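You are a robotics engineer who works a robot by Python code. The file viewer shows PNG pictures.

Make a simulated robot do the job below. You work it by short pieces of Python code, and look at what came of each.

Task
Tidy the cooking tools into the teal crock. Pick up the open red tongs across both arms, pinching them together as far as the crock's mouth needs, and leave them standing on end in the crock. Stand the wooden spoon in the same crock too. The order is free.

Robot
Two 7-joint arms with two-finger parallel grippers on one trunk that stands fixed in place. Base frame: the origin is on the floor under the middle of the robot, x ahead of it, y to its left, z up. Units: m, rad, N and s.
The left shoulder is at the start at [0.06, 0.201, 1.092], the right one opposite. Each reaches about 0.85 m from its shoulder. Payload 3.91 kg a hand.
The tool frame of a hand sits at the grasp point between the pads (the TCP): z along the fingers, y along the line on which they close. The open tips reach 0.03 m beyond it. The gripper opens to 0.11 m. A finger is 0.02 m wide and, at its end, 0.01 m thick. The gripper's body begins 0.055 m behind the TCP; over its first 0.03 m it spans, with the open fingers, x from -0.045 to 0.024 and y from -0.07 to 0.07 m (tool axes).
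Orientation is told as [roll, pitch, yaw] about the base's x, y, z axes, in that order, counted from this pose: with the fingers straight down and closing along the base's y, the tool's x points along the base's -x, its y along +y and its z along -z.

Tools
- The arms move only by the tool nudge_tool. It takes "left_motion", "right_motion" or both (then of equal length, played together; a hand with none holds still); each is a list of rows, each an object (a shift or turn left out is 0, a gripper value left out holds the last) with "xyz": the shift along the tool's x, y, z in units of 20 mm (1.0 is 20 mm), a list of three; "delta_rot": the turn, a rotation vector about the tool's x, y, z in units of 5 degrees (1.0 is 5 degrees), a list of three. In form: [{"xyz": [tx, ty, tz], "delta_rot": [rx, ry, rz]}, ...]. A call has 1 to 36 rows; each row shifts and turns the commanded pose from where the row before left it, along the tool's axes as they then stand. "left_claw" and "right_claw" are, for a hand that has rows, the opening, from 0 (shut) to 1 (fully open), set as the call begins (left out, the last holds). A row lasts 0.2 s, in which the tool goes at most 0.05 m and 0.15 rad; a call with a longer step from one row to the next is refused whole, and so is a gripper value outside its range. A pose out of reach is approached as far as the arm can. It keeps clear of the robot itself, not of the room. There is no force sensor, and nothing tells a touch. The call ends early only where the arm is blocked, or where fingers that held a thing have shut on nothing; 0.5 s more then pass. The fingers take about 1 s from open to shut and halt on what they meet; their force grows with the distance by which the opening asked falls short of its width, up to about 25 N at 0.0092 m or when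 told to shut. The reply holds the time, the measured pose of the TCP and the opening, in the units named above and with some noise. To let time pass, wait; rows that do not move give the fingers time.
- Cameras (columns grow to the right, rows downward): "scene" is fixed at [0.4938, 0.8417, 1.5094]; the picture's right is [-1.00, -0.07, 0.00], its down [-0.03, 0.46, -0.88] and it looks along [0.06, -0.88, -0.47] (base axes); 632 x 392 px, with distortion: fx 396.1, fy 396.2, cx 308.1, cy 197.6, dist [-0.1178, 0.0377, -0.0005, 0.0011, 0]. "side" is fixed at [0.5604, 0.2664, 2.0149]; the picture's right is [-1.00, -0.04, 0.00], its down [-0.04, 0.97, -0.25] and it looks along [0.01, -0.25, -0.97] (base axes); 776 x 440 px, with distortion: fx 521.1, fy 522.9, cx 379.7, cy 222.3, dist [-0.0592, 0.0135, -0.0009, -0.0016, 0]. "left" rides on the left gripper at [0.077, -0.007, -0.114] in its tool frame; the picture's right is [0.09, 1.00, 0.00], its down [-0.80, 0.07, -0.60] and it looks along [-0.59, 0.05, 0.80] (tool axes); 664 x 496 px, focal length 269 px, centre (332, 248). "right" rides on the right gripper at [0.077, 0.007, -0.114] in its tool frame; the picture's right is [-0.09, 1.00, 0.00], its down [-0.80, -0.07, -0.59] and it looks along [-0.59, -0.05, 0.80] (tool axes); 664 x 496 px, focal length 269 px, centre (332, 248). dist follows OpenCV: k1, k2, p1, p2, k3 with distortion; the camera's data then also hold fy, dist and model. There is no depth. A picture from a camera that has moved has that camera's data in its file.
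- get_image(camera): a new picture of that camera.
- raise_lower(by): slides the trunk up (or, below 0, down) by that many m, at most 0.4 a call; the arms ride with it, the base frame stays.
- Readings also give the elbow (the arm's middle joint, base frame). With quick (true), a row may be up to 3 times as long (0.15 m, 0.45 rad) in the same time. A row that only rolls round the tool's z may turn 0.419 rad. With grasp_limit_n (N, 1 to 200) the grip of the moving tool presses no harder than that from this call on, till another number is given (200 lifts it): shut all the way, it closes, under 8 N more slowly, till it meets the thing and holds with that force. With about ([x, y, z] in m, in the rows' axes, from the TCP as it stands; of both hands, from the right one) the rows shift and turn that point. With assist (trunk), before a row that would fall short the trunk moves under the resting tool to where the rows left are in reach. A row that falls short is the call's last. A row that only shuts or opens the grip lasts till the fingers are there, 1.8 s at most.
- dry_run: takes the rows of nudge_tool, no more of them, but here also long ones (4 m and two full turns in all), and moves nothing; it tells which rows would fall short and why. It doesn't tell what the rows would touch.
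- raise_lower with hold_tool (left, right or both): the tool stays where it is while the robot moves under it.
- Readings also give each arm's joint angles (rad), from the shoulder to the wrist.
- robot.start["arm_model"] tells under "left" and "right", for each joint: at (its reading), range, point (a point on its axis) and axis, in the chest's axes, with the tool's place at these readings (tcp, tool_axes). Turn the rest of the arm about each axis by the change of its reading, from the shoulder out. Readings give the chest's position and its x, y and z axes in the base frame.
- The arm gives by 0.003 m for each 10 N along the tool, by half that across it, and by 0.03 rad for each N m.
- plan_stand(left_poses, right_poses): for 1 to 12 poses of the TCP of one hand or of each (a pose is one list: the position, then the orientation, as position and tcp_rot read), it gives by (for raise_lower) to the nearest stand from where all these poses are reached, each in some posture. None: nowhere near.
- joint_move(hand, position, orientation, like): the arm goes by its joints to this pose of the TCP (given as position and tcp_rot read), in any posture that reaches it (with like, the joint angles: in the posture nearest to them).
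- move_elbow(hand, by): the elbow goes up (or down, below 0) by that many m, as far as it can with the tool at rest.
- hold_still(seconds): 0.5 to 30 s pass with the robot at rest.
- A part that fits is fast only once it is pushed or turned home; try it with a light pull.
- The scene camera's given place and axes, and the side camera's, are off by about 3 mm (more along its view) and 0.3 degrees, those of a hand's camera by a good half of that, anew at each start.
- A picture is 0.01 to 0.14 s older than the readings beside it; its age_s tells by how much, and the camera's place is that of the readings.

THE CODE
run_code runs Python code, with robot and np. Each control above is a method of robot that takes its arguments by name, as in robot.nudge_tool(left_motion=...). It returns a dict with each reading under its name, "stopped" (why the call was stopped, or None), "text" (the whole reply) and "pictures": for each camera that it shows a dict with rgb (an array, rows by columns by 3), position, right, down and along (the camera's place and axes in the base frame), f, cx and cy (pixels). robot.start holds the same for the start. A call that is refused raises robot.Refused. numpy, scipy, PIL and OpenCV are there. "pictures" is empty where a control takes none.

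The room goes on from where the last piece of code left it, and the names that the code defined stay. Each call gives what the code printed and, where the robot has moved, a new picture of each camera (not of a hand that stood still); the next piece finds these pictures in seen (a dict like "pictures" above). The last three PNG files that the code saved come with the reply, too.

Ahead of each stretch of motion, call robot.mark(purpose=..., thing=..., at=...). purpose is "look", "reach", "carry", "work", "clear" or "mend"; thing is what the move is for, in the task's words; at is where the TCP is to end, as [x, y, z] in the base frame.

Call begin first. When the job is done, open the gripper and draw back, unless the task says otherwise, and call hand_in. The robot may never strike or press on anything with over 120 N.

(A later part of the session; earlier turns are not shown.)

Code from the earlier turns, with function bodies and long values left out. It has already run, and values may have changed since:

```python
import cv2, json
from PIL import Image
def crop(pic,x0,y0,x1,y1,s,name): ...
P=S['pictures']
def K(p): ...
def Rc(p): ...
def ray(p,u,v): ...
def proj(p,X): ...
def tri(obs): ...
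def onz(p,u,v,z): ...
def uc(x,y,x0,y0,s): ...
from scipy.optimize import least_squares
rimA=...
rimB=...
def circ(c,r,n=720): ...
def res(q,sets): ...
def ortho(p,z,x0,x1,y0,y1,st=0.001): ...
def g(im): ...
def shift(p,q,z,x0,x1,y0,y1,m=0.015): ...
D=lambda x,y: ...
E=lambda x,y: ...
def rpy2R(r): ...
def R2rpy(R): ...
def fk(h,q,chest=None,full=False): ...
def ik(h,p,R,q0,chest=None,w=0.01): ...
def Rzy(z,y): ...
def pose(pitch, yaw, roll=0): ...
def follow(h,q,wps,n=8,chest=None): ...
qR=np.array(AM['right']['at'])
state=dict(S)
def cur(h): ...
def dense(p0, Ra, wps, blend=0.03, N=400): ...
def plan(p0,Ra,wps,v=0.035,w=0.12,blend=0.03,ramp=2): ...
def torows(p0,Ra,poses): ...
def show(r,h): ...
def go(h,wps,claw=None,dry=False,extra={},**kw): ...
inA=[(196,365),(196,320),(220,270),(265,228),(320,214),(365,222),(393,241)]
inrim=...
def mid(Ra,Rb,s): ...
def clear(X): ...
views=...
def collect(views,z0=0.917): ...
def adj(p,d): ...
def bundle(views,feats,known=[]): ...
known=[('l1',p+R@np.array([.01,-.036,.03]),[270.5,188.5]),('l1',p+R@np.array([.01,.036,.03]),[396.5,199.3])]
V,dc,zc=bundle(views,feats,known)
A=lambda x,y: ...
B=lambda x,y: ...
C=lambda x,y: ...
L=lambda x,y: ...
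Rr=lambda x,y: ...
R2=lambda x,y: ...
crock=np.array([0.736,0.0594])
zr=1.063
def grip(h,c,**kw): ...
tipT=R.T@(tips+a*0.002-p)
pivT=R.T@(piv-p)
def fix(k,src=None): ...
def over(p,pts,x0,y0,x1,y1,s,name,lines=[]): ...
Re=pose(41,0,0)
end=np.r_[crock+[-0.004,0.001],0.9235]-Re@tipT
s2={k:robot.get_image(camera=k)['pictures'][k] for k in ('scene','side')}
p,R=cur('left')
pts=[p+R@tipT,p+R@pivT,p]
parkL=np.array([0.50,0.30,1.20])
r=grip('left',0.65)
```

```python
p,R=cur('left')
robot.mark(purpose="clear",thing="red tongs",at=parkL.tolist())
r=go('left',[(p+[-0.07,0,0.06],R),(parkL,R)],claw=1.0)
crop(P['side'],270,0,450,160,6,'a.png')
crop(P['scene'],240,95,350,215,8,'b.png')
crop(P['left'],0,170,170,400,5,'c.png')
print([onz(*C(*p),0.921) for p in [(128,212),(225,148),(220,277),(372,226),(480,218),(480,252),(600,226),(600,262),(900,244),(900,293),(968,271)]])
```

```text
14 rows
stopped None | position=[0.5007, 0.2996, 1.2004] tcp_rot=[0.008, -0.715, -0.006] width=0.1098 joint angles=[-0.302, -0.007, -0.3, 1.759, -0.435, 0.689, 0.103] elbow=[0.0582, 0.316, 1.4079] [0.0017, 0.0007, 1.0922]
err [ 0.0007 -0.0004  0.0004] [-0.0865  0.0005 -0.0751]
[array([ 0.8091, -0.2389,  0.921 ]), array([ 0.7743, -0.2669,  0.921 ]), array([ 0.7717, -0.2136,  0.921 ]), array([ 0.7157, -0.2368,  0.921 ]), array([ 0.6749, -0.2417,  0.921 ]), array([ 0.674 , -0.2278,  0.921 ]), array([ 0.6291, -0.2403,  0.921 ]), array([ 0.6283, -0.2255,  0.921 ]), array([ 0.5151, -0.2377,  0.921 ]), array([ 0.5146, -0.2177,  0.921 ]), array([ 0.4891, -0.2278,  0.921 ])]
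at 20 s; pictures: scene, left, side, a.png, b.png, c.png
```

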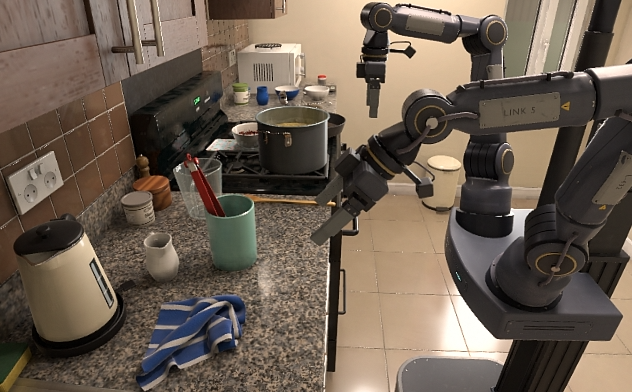

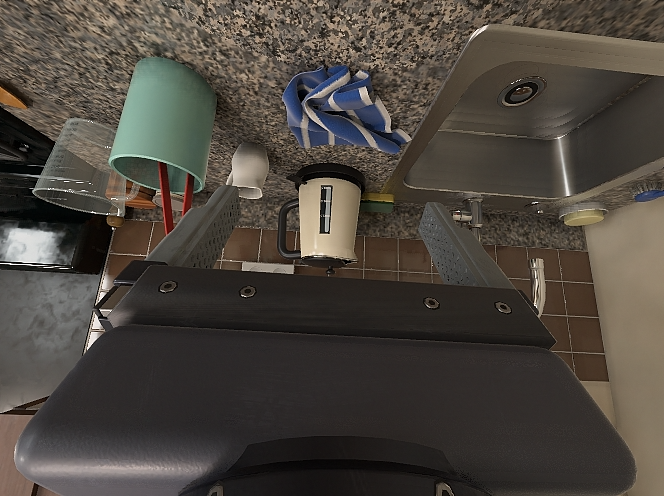

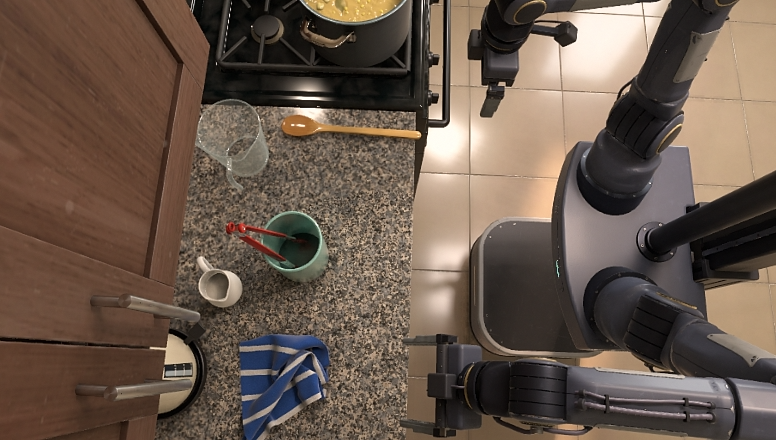

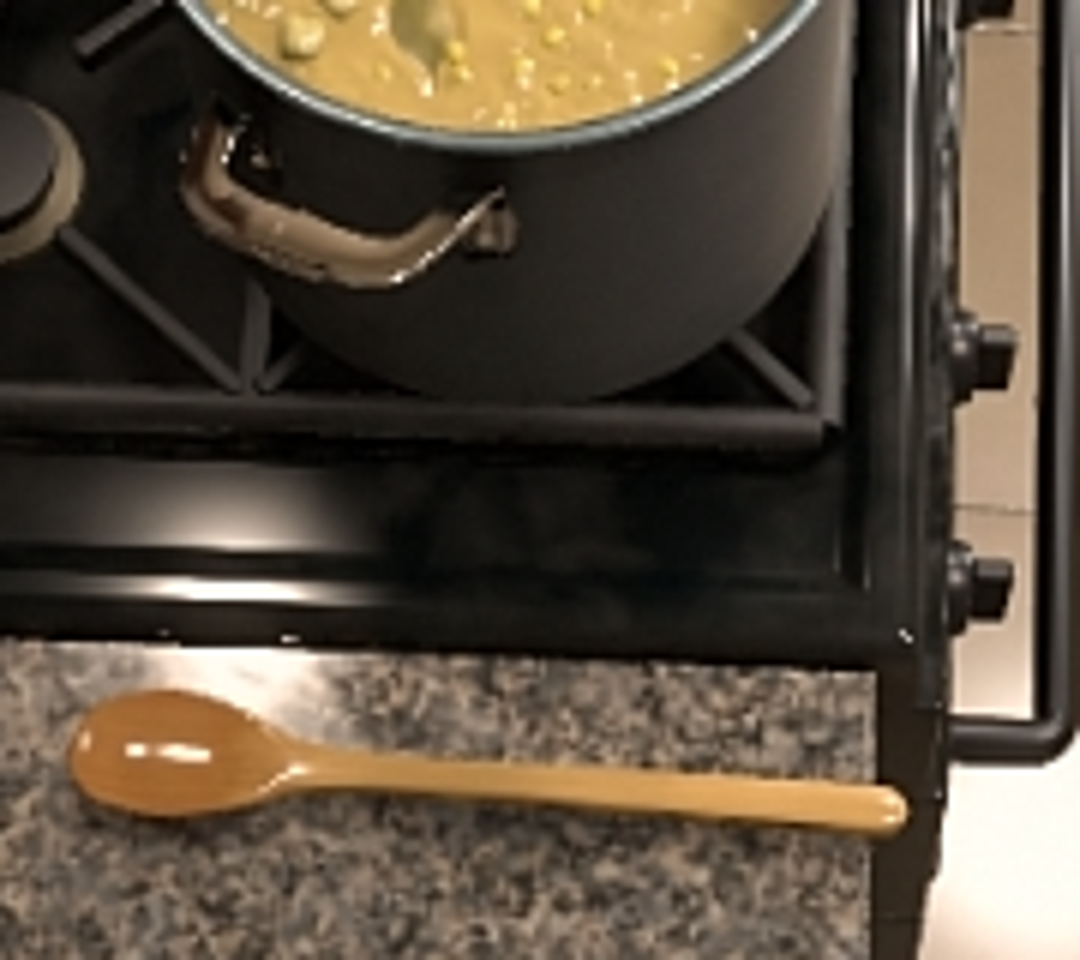

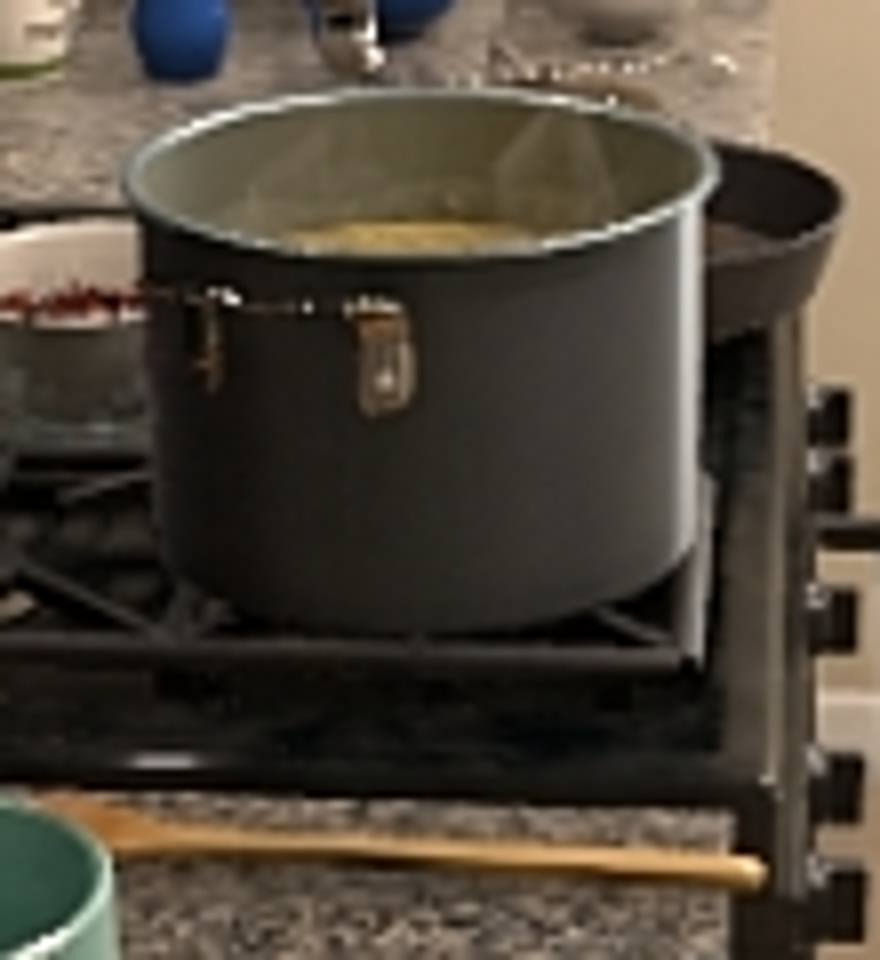

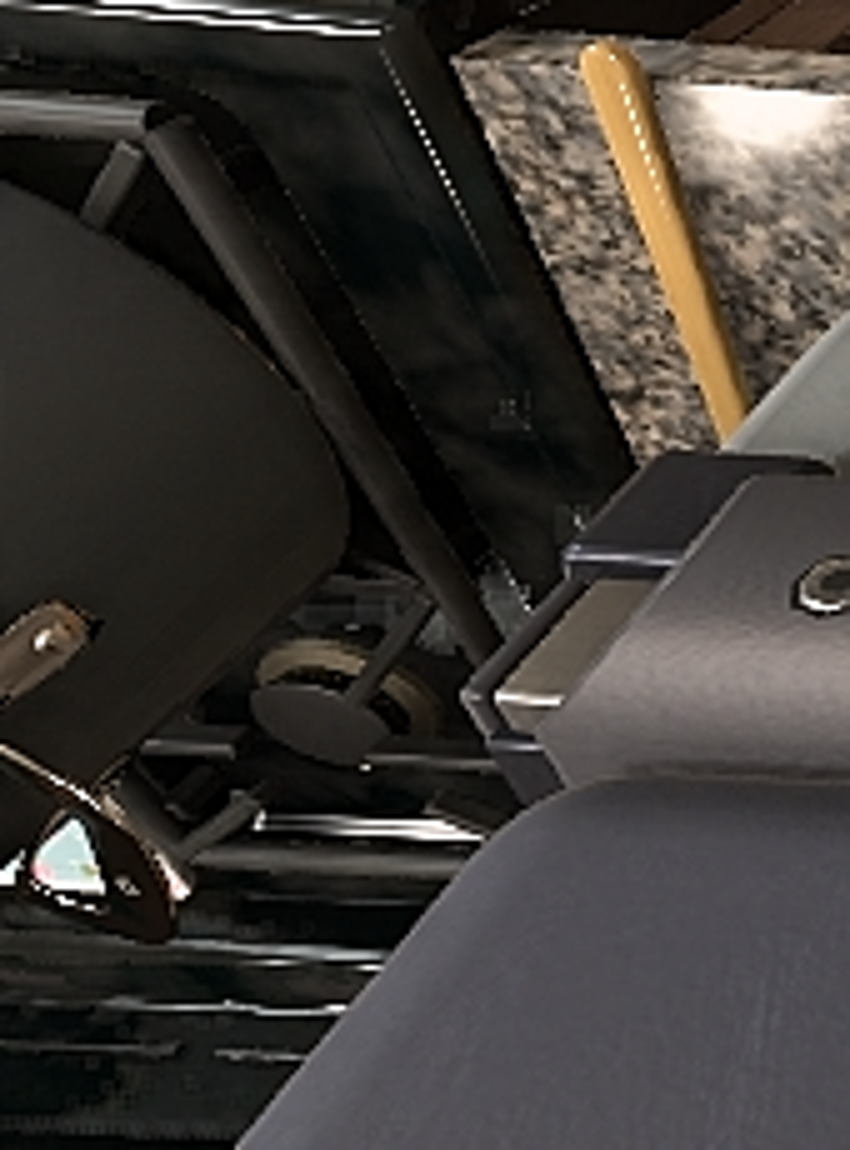

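```python
F=lambda x,y:(V['side'],*uc(x,y,270,0,6));G=lambda x,y:(V['scene'],*uc(x,y,240,95,8));H=lambda x,y:(V['l0'],*uc(x,y,0,170,5))
print('rivet',tri([F(487,238),G(386,380),H(45,638)]))
print('handle',tri([F(385,287),G(272,308)]),onz(*F(375,289),1.113),onz(*F(375,289),1.12))
print('grate',tri([F(825,425),G(688,658),H(160,120)]))
Sd,Sc,Lf=fix('side'),fix('scene'),fix('left')
over(Sd,[],215,195,340,295,8,'a.png',[circ([*crock,zr],.058),circ([*crock,.921],.0535)])
over(Sc,[],170,140,280,280,7,'b.png',[circ([*crock,zr],.058)])
over(Lf,[],90,40,250,250,5,'c.png',[circ([*crock,zr],.058)])
```

```text
rivet (array([ 0.649 , -0.3732,  1.0631]), [[0.0, 0.0], [0.1, 0.2], [-0.5, 0.5]])
handle (array([ 0.6815, -0.3197,  1.1122]), [[-2.4, 0.3], [1.6, -0.0]]) [ 0.6799 -0.3189  1.113 ] [ 0.679  -0.3144  1.12  ]
grate (array([ 0.5244, -0.3788,  0.9381]), [[0.4, 0.5], [-0.2, 0.4], [-1.9, 0.5]])
at 20 s; pictures: a.png, b.png, c.png
```

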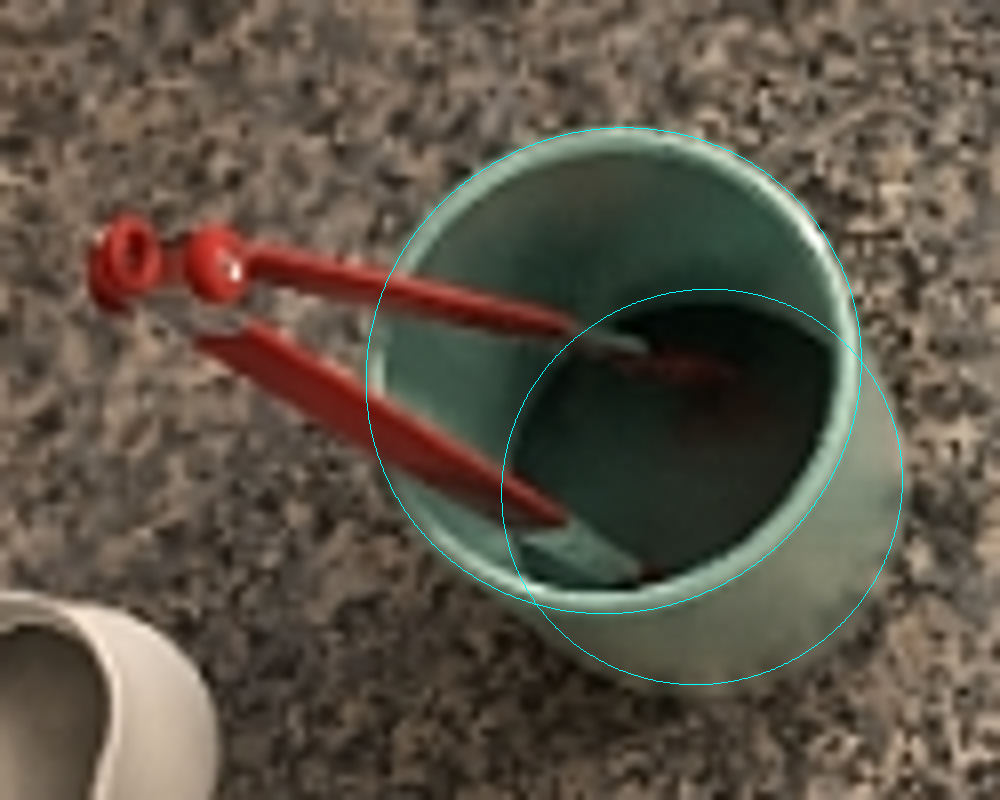

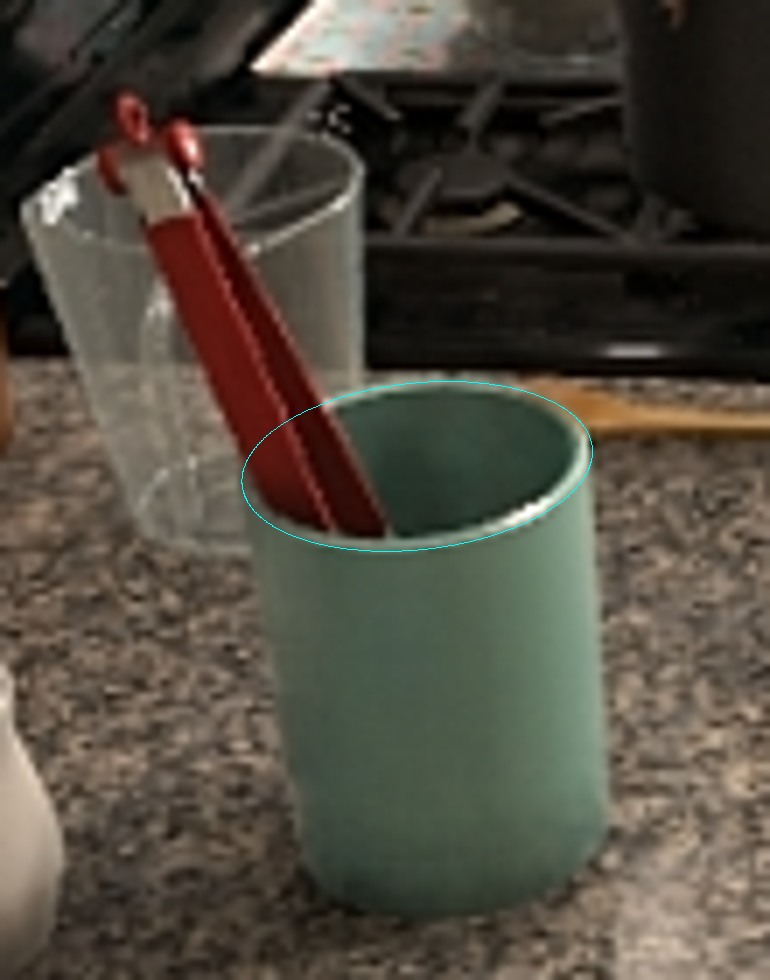

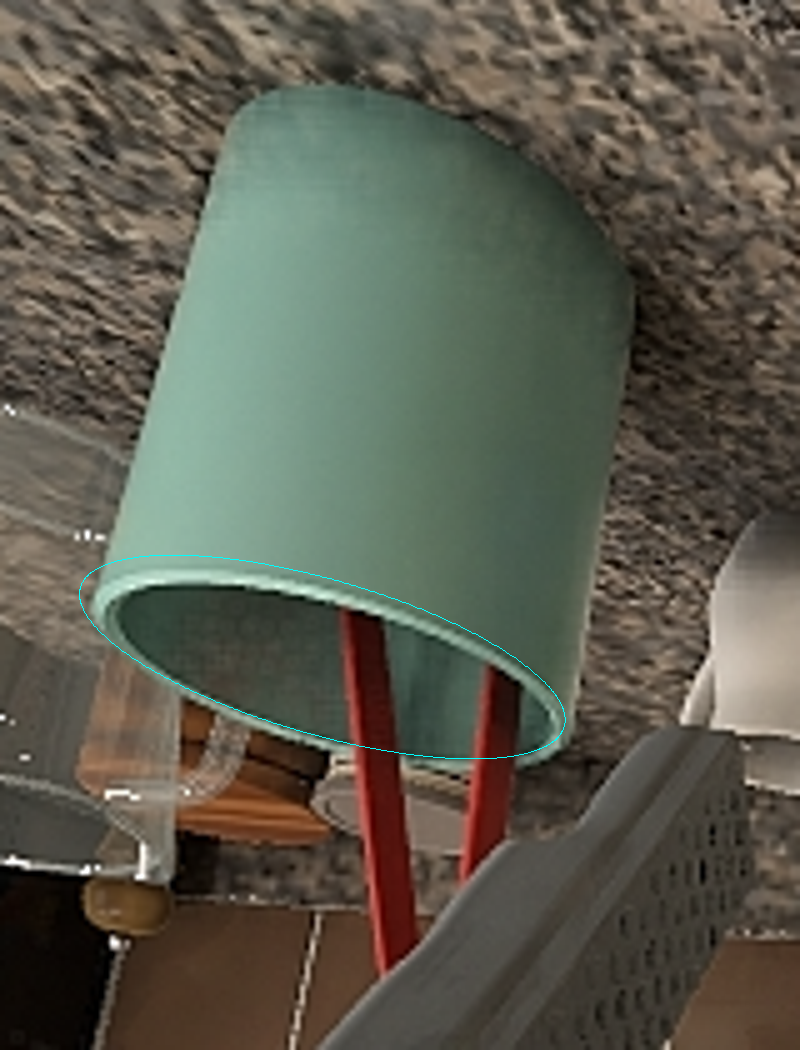

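```python
Lq=lambda x,y:(Lf,*uc(x,y,90,40,5))
rimL=[(91,614),(115,585),(200,569),(300,582),(400,607),(500,655),(560,705),(568,740),(530,766),(450,772),(300,745),(180,695),(115,650)]
r=least_squares(res,[.736,.06,1.065,.057],args=([(A,rimA),(B,rimB),(Lq,rimL)],),diff_step=1e-3);print(r.x,np.round(r.fun,1))
hend=np.array([0.4888,-0.228,0.919]);neck=np.array([0.7156,-0.2366,0.920]);sa=neck-hend;sa/=np.linalg.norm(sa);ys=np.degrees(np.arctan2(sa[1],sa[0]))
gS=hend+sa*0.182;gS[2]=0.946;RS=pose(0,ys);print(gS,ys)
preS=gS+[-0.005,0.003,0.04]
endT=RS.T@(hend-gS);bowlT=RS.T@(np.array([.809,-.239,.925])-gS)
for hd,roll in ((0,0),(10,0),(25,0),(45,0)):
    Rt=pose(86,hd);Rf=pose(88,hd,14)
    topS=np.r_[crock+[-0.014,-0.006],1.092]-Rt@endT
    endS=np.r_[crock+[-0.012,-0.002],0.924]-Rf@endT
    wps=[([.59,-.205,1.06],RS),(preS,RS),(gS,RS),(gS+[0,0.005,0.04],RS),([.655,-.15,1.13],mid(RS,Rt,.42)),(topS+[-.02,-.07,0],mid(RS,Rt,.92)),(topS,Rt),(endS,Rf)]
    print(hd,topS,endS,endS+Rf@bowlT);follow('right',qR,wps)
    p0,Ra=cur('right');print(robot.dry_run(right_motion=torows(p0,Ra,[(np.array(p),R) for p,R in wps]))['text'])
```

```text
[0.7361 0.0614 1.0661 0.0577] [1.1 0.1 1.5 1.  0.4 0.1 0.2 0.1 0.3 0.4 0.4 1.1 0.8 1.1 0.4 0.1 0.  0.
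 0.1 0.7 0.9 1.2 0.9 0.1 0.7 1.6 0.1 0.2 0.8 0.3 0.1 0.3 0.8 1.1 1.2 0.5
 0.1]
[ 0.6707 -0.2349  0.946 ] -2.1715509039176513
0 [0.7078 0.0534 1.2754] [0.7032 0.0134 1.1014] [ 0.7289 -0.019   1.2352]
   [-0.3   0.78 -0.38  1.09 -0.09  1.32  0.08] 0.0001 turn 2 elbow [ 0.2879 -0.2191  1.3422] wrist [ 0.5899 -0.205   1.265 ]
   [-0.12  1.09 -0.34  0.69 -0.05  1.38  0.01] 0.0001 turn 0 elbow [ 0.3595 -0.2218  1.2509] wrist [ 0.6656 -0.2319  1.191 ]
   [-0.09  1.15 -0.34  0.69 -0.04  1.31 -0.  ] 0.0 turn 0 elbow [ 0.3693 -0.223   1.2309] wrist [ 0.6707 -0.2349  1.151 ]
   [-0.12  1.11 -0.34  0.64 -0.05  1.4   0.01] 0.0 turn 0 elbow [ 0.3633 -0.2203  1.2438] wrist [ 0.6707 -0.2299  1.191 ]
   [-0.54  0.65 -0.48  1.3  -0.22  0.68  0.27] 0.0003 turn 36 elbow [ 0.2376 -0.1956  1.38  ] wrist [ 0.5343 -0.1485  1.2957]
   [-1.14  0.96 -1.19  1.32 -0.32  0.07  0.86] 0.0002 turn 43 elbow [ 0.1781 -0.0319  1.3594] wrist [ 0.4865 -0.0162  1.3143]
   [-1.15  1.23 -1.35  1.14 -0.21  0.08  1.02] 0.0 turn 7 elbow [0.1921 0.0316 1.2983] wrist [0.5033 0.0534 1.2898]
   [-1.14  1.66 -1.5   1.45  0.24 -0.31  1.3 ] 0.0001 turn 14 elbow [0.203  0.0961 1.1665] wrist [0.4983 0.0134 1.1087]
every row is in reach
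10 [0.708  0.0509 1.2754] [0.7111 0.0104 1.1014] [ 0.7421 -0.017   1.2352]
   [-0.3   0.78 -0.38  1.09 -0.09  1.32  0.08] 0.0001 turn 2 elbow [ 0.2879 -0.2191  1.3422] wrist [ 0.5899 -0.205   1.265 ]
   [-0.12  1.09 -0.34  0.69 -0.05  1.38  0.01] 0.0001 turn 0 elbow [ 0.3595 -0.2218  1.2509] wrist [ 0.6656 -0.2319  1.191 ]
   [-0.09  1.15 -0.34  0.69 -0.04  1.31 -0.  ] 0.0 turn 0 elbow [ 0.3693 -0.223   1.2309] wrist [ 0.6707 -0.2349  1.151 ]
   [-0.12  1.11 -0.34  0.64 -0.05  1.4   0.01] 0.0 turn 0 elbow [ 0.3633 -0.2203  1.2438] wrist [ 0.6707 -0.2299  1.191 ]
   [-0.47  0.63 -0.41  1.31 -0.17  0.67  0.16] 0.0003 turn 36 elbow [ 0.2383 -0.2118  1.3795] wrist [ 0.5348 -0.1627  1.2956]
   [-1.01  0.78 -0.94  1.36 -0.24 -0.05  0.52] 0.0002 turn 43 elbow [ 0.1885 -0.094   1.3855] wrist [ 0.4894 -0.0517  1.3142]
   [-1.08  1.04 -1.11  1.22 -0.07 -0.11  0.62] 0.0001 turn 7 elbow [ 0.2003 -0.0186  1.3393] wrist [0.5066 0.0154 1.2898]
   [-0.97  1.29 -1.06  1.48  0.2  -0.6   0.76] 0.0001 turn 14 elbow [0.2464 0.0171 1.2712] wrist [ 0.5094 -0.0251  1.1087]
every row is in reach
25 [0.7091 0.0474 1.2754] [0.7237 0.0087 1.1014] [ 0.7607 -0.0098  1.2352]
   [-0.3   0.78 -0.38  1.09 -0.09  1.32  0.08] 0.0001 turn 2 elbow [ 0.2879 -0.2191  1.3422] wrist [ 0.5899 -0.205   1.265 ]
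   [-0.12  1.09 -0.34  0.69 -0.05  1.38  0.01] 0.0001 turn 0 elbow [ 0.3595 -0.2218  1.2509] wrist [ 0.6656 -0.2319  1.191 ]
   [-0.09  1.15 -0.34  0.69 -0.04  1.31 -0.  ] 0.0 turn 0 elbow [ 0.3693 -0.223   1.2309] wrist [ 0.6707 -0.2349  1.151 ]
   [-0.12  1.11 -0.34  0.64 -0.05  1.4   0.01] 0.0 turn 0 elbow [ 0.3633 -0.2203  1.2438] wrist [ 0.6707 -0.2299  1.191 ]
   [-0.36  0.6  -0.29  1.3  -0.09  0.68 -0.02] 0.0003 turn 38 elbow [ 0.2412 -0.2344  1.376 ] wrist [ 0.5384 -0.1838  1.2952]
   [-0.45  0.57 -0.13  1.36 -0.15 -0.04 -0.09] 0.0001 turn 45 elbow [ 0.2264 -0.225   1.3857] wrist [ 0.5043 -0.1027  1.3138]
   [-0.58  0.74 -0.22  1.25 -0.08 -0.19 -0.09] 0.0 turn 7 elbow [ 0.2525 -0.1716  1.3689] wrist [ 0.5238 -0.0391  1.2898]
   [-0.27  0.95 -0.03  1.43 -0.25 -0.64  0.13] 0.0001 turn 14 elbow [ 0.3263 -0.201   1.3021] wrist [ 0.538  -0.0778  1.1087]
every row is in reach
45 [0.7119 0.0433 1.2754] [0.7404 0.0115 1.1014] [0.7815 0.0068 1.2352]
   [-0.3   0.78 -0.38  1.09 -0.09  1.32  0.08] 0.0001 turn 2 elbow [ 0.2879 -0.2191  1.3422] wrist [ 0.5899 -0.205   1.265 ]
   [-0.12  1.09 -0.34  0.69 -0.05  1.38  0.01] 0.0001 turn 0 elbow [ 0.3595 -0.2218  1.2509] wrist [ 0.6656 -0.2319  1.191 ]
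   [-0.09  1.15 -0.34  0.69 -0.04  1.31 -0.  ] 0.0 turn 0 elbow [ 0.3693 -0.223   1.2309] wrist [ 0.6707 -0.2349  1.151 ]
   [-0.12  1.11 -0.34  0.64 -0.05  1.4   0.01] 0.0 turn 0 elbow [ 0.3633 -0.2203  1.2438] wrist [ 0.6707 -0.2299  1.191 ]
   [-0.21  0.6  -0.15  1.25  0.04  0.75 -0.25] 0.0002 turn 40 elbow [ 0.2487 -0.2595  1.3671] wrist [ 0.5482 -0.2108  1.2941]
   [ 0.13  0.68  0.64  1.23  0.29  0.25 -0.97] 0.0002 turn 48 elbow [ 0.2731 -0.3183  1.3283] wrist [ 0.5429 -0.1622  1.3131]
   [ 0.06  0.87  0.76  1.11  0.24  0.15 -1.1 ] 0.0 turn 8 elbow [ 0.32   -0.2915  1.2906] wrist [ 0.5673 -0.1013  1.2898]
   [ 0.39  1.35  1.17  1.19  0.1   0.04 -1.32] 0.0001 turn 14 elbow [ 0.367  -0.3455  1.1196] wrist [ 0.5956 -0.1333  1.1087]
every row is in reach
at 20 s; pictures: scene, side
```

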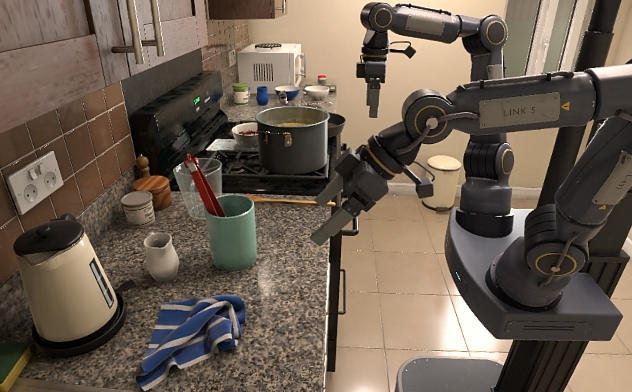

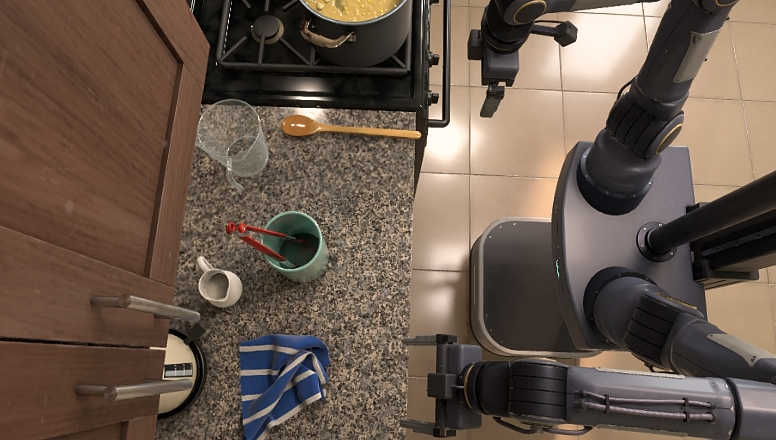

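```python
crock=np.array([0.736,0.061]);zr=1.066
robot.mark(purpose="reach",thing="wooden spoon",at=gS.tolist())
r=go('right',[([.59,-.208,1.05],RS),(preS,RS)],claw=0.4)
```

```text
13 rows
stopped None | position=[0.6664, -0.2316, 0.9864] tcp_rot=[0.0, -0.002, -0.041] width=0.0438 joint angles=[-0.119, 1.091, -0.339, 0.677, -0.051, 1.384, 0.009] elbow=[0.3573, -0.2212, 1.252] [0.0025, 0.0003, 1.0914]
err [0.0007 0.0003 0.0004] [-0.0045 -0.1145 -0.1776]
at 24 s; pictures: scene, right, side
```

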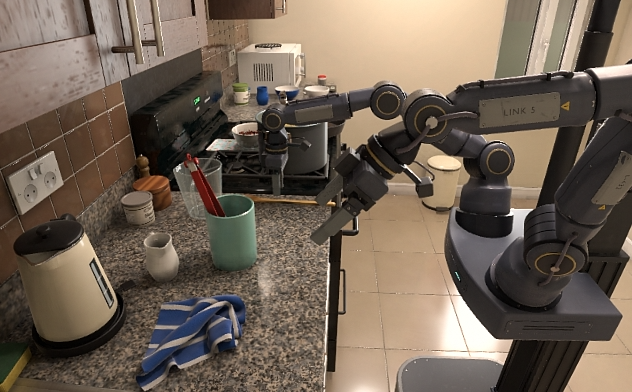

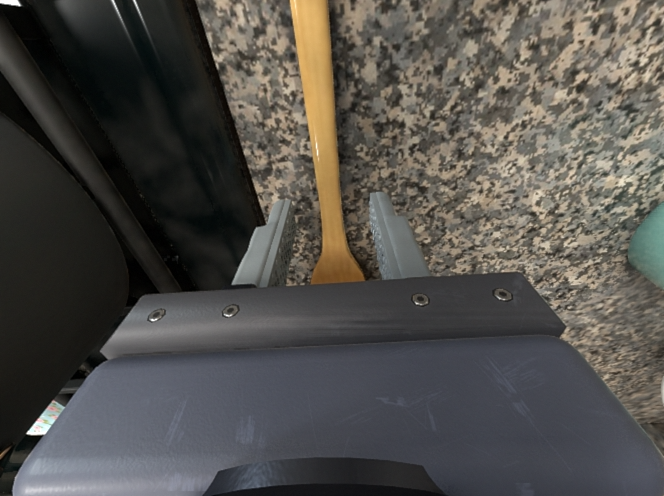

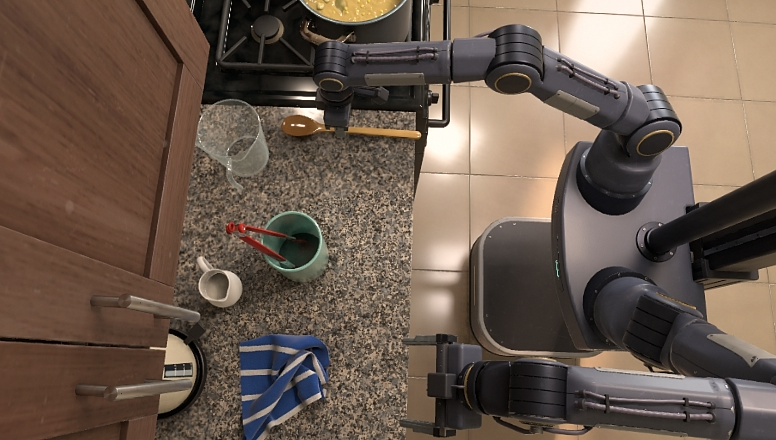

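```python
R1=seen['right'];p,R=cur('right')
views['r1']=(R1,'right')
feats=collect(views)
known2=known+[('r1',p+R@np.array([.01,-.0219,.03]),[291,199]),('r1',p+R@np.array([.01,.0219,.03]),[369,193])]
print(proj(R1,[k[1] for k in known2[2:]]))
V,dc,zc2=bundle(views,feats,known2)
for uv in [(290,2),(328,2),(305,100),(334,100),(319,200),(341,200),(323,240),(346,240)]: print(uv,onz(V['r1'],*uv,0.919))
# handle height along its length, from the scene camera
for xy in [(765,874),(600,862),(400,848),(300,842),(200,836)]:
    o,rr=ray(*G(*xy));n=np.array([-sa[1],sa[0],0]);X=o+rr*((hend-o)@n)/(rr@n);print(X)
crop(R1,250,150,420,300,6,'a.png')
```

```text
[[292.4238 196.2997]
 [367.2882 190.2904]]
z 0.9142144278282989 +- 0.0010417441600019343 rms 0.4143220645984136 {'side': 81, 'scene': 43, 'l0': 37, 'r0': 51, 'l1': 26, 'r1': 16}
[[ 0.0003 -0.      0.0047 -0.0009 -0.0012  0.0014]
 [-0.001   0.0029 -0.0026 -0.0029 -0.0016  0.0005]
 [-0.0006 -0.0003  0.0009 -0.0001  0.0012  0.    ]
 [ 0.0004 -0.0015  0.0015  0.0013  0.0001 -0.0009]
 [-0.0005 -0.0001  0.0005 -0.0004  0.0003  0.0001]
 [ 0.0004 -0.     -0.0002  0.0001  0.0012 -0.0004]
 [ 0.0004  0.     -0.0004  0.0004  0.0002 -0.0001]
 [-0.0004 -0.0001  0.0003  0.0005 -0.0011 -0.    ]]
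(290, 2) [ 0.5678 -0.2397  0.919 ]
(328, 2) [ 0.5702 -0.221   0.919 ]
(305, 100) [ 0.611  -0.2403  0.919 ]
(334, 100) [ 0.6132 -0.2233  0.919 ]
(319, 200) [ 0.6762 -0.2422  0.919 ]
(341, 200) [ 0.6783 -0.2262  0.919 ]
(323, 240) [ 0.7119 -0.2446  0.919 ]
(346, 240) [ 0.7143 -0.226   0.919 ]
[ 0.4889 -0.228   0.9187]
[ 0.5528 -0.2304  0.9203]
[ 0.631  -0.2334  0.9219]
[ 0.6705 -0.2349  0.9222]
[ 0.7103 -0.2364  0.9226]
at 24 s; pictures: a.png
```

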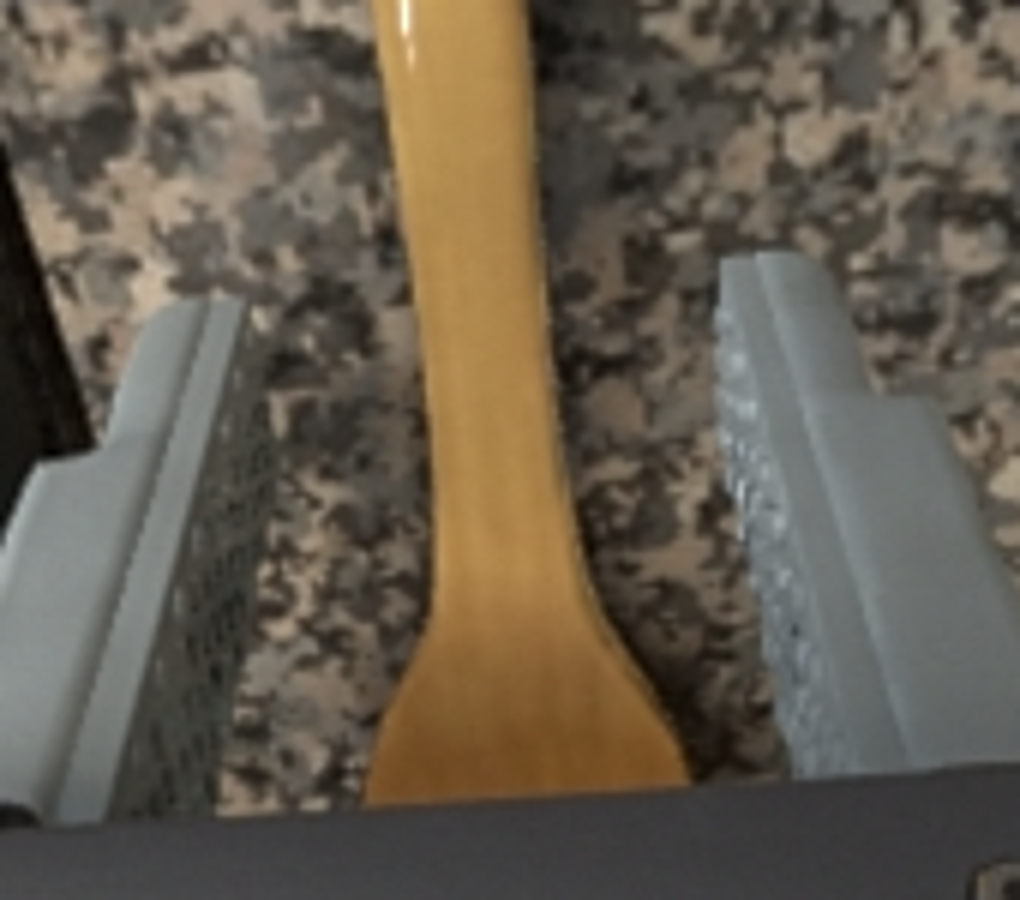

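```python
gS=np.array([0.671,-0.2342,0.9455])
robot.mark(purpose="reach",thing="wooden spoon",at=gS.tolist())
r=go('right',[(gS,RS)],v=0.02)
if r['stopped'] is None: r=grip('right',0.0)
```

```text
5 rows
stopped None | position=[0.6695, -0.2333, 0.9469] tcp_rot=[0.0, 0.0, -0.041] width=0.0438 joint angles=[-0.093, 1.141, -0.333, 0.696, -0.049, 1.309, 0.005] elbow=[0.364, -0.2205, 1.2334] [0.0025, 0.0003, 1.0914]
err [-0.0015  0.0009  0.0014] [ 0.      0.     -0.1776]
stopped None | position=[0.6705, -0.2331, 0.9479] tcp_rot=[-0.002, 0.002, -0.032] width=0.0195 joint angles=[-0.093, 1.143, -0.332, 0.689, -0.051, 1.314, 0.0] elbow=[0.369, -0.2266, 1.2323] [0.0025, 0.0003, 1.0914]
at 26 s; pictures: scene, right, side
```

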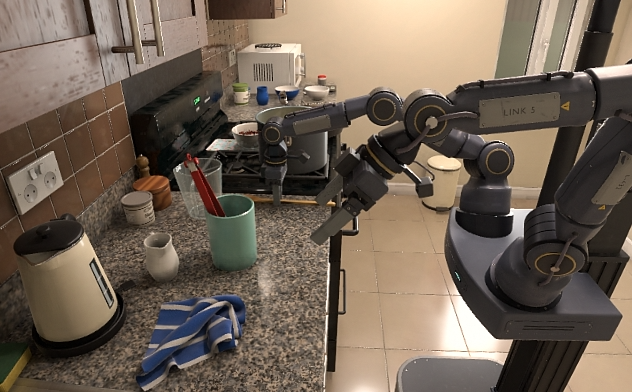

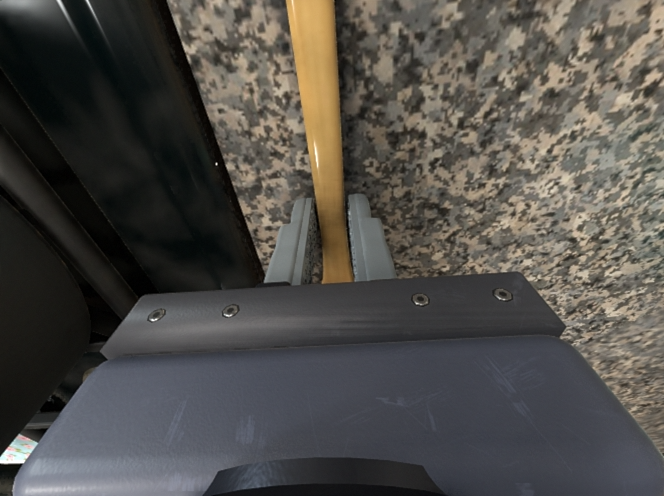

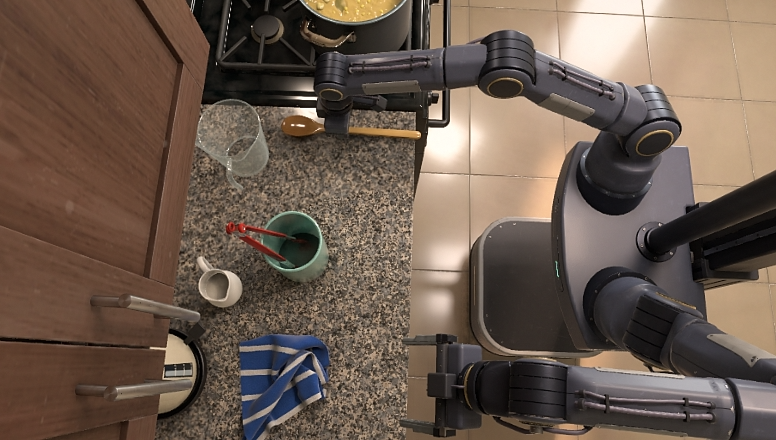

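```python
r=robot.get_image(camera='right');print(r['text'])
R2p=r['pictures']['right']
crop(R2p,270,170,400,300,8,'a.png')
crop(seen['scene'],240,170,340,220,10,'b.png')
crop(seen['side'],260,90,440,170,6,'c.png')
```

```text
taken
at 26 s; pictures: a.png, b.png, c.png
```

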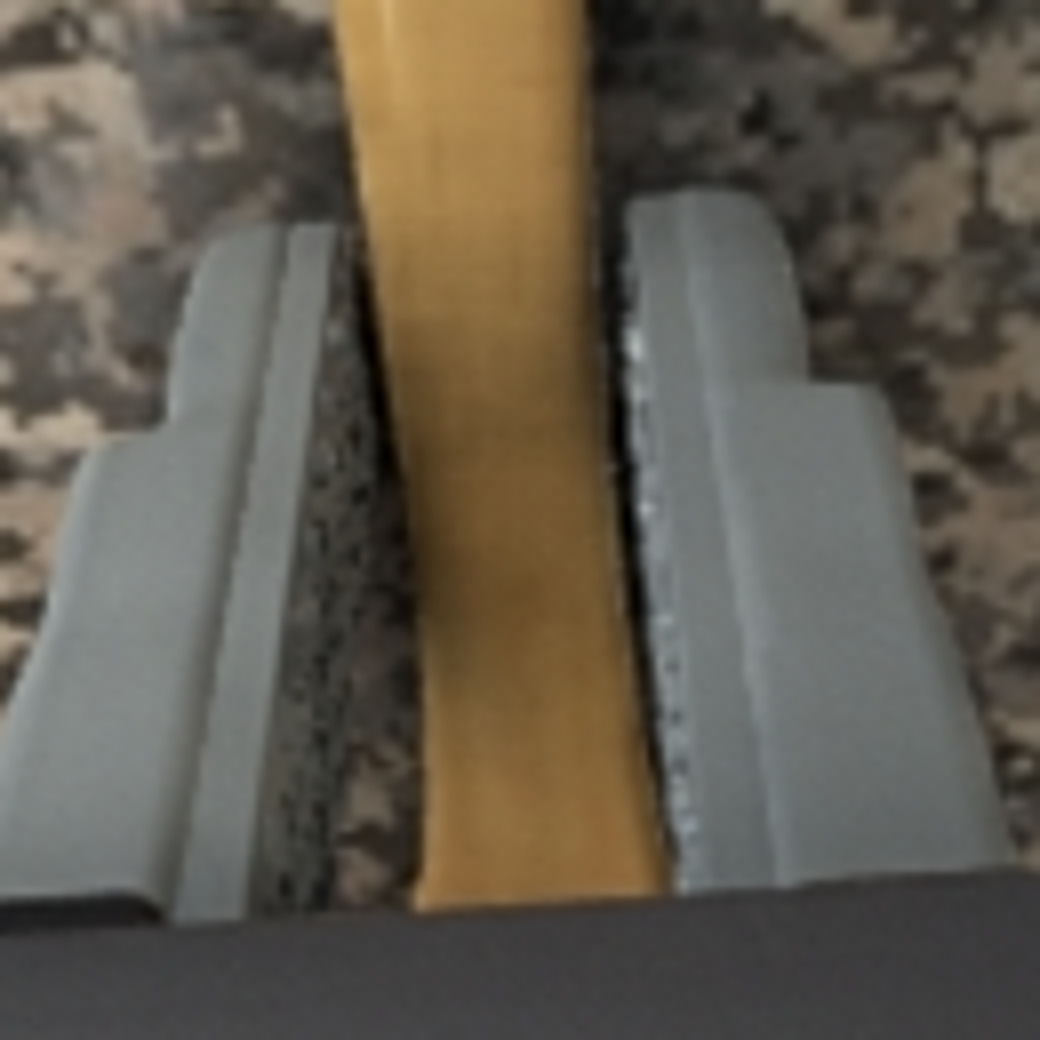

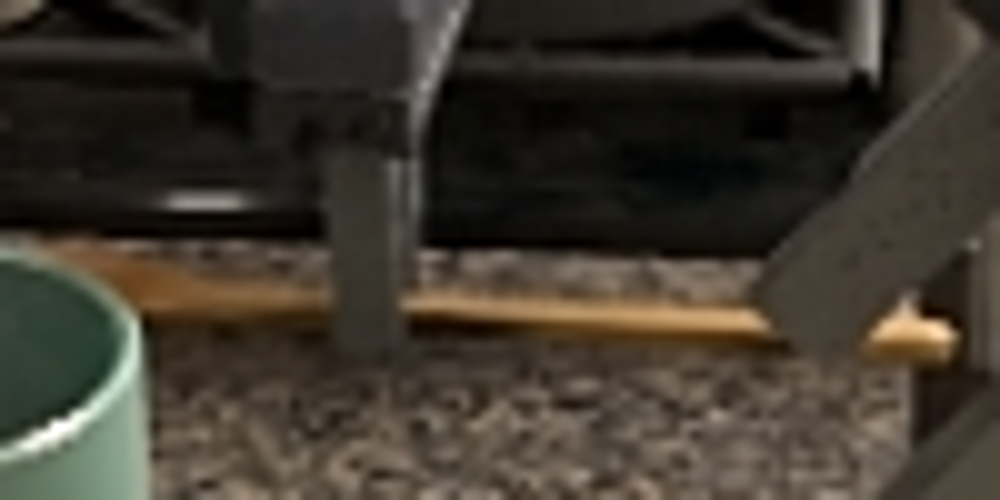

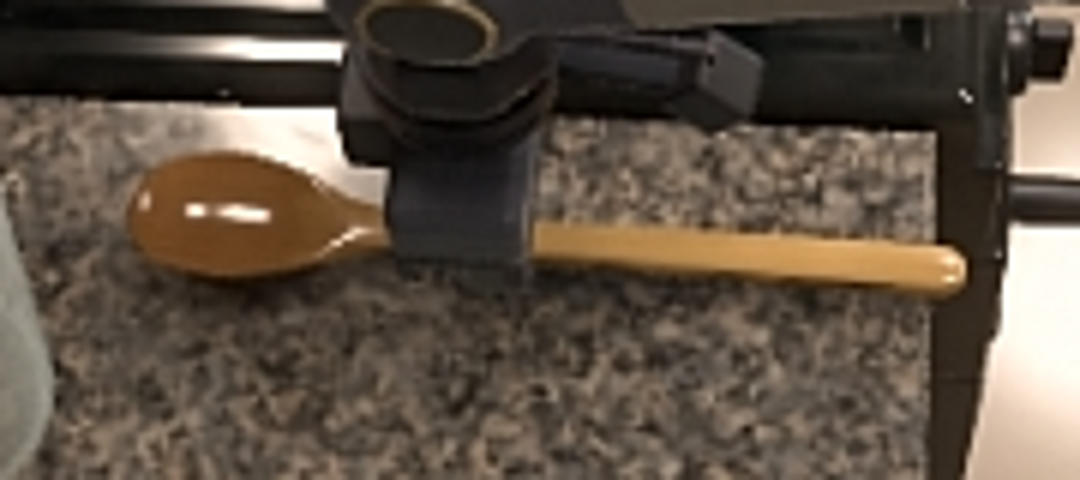

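```python
hd=24
p,R=cur('right');endT=R.T@(hend-p);bowlT=R.T@(np.array([.809,-.239,.925])-p);print(endT,bowlT)
Rt=pose(86,hd);Rf=pose(90,hd,13)
topS=np.r_[crock+[-0.016,-0.008],1.092]-Rt@endT
endS=np.r_[crock+[-0.014,-0.002],0.925]-Rf@endT
robot.mark(purpose="carry",thing="wooden spoon",at=endS.tolist())
r=robot.nudge_tool(right_motion=[{'xyz':[0,0,-0.125]}]);state.update(r);show(r,'right')
crop(robot.get_image(camera='right')['pictures']['right'],270,170,400,300,8,'a.png')
```

```text
[ 0.1817 -0.0007  0.0293] [-0.1387 -0.0014  0.0226]
stopped None | position=[0.6709, -0.2329, 0.9489] tcp_rot=[-0.002, 0.004, -0.032] width=0.0195 joint angles=[-0.093, 1.143, -0.332, 0.684, -0.051, 1.319, 0.0] elbow=[0.369, -0.2266, 1.2323] [0.0025, 0.0003, 1.0914]
at 27 s; pictures: scene, side, a.png
```

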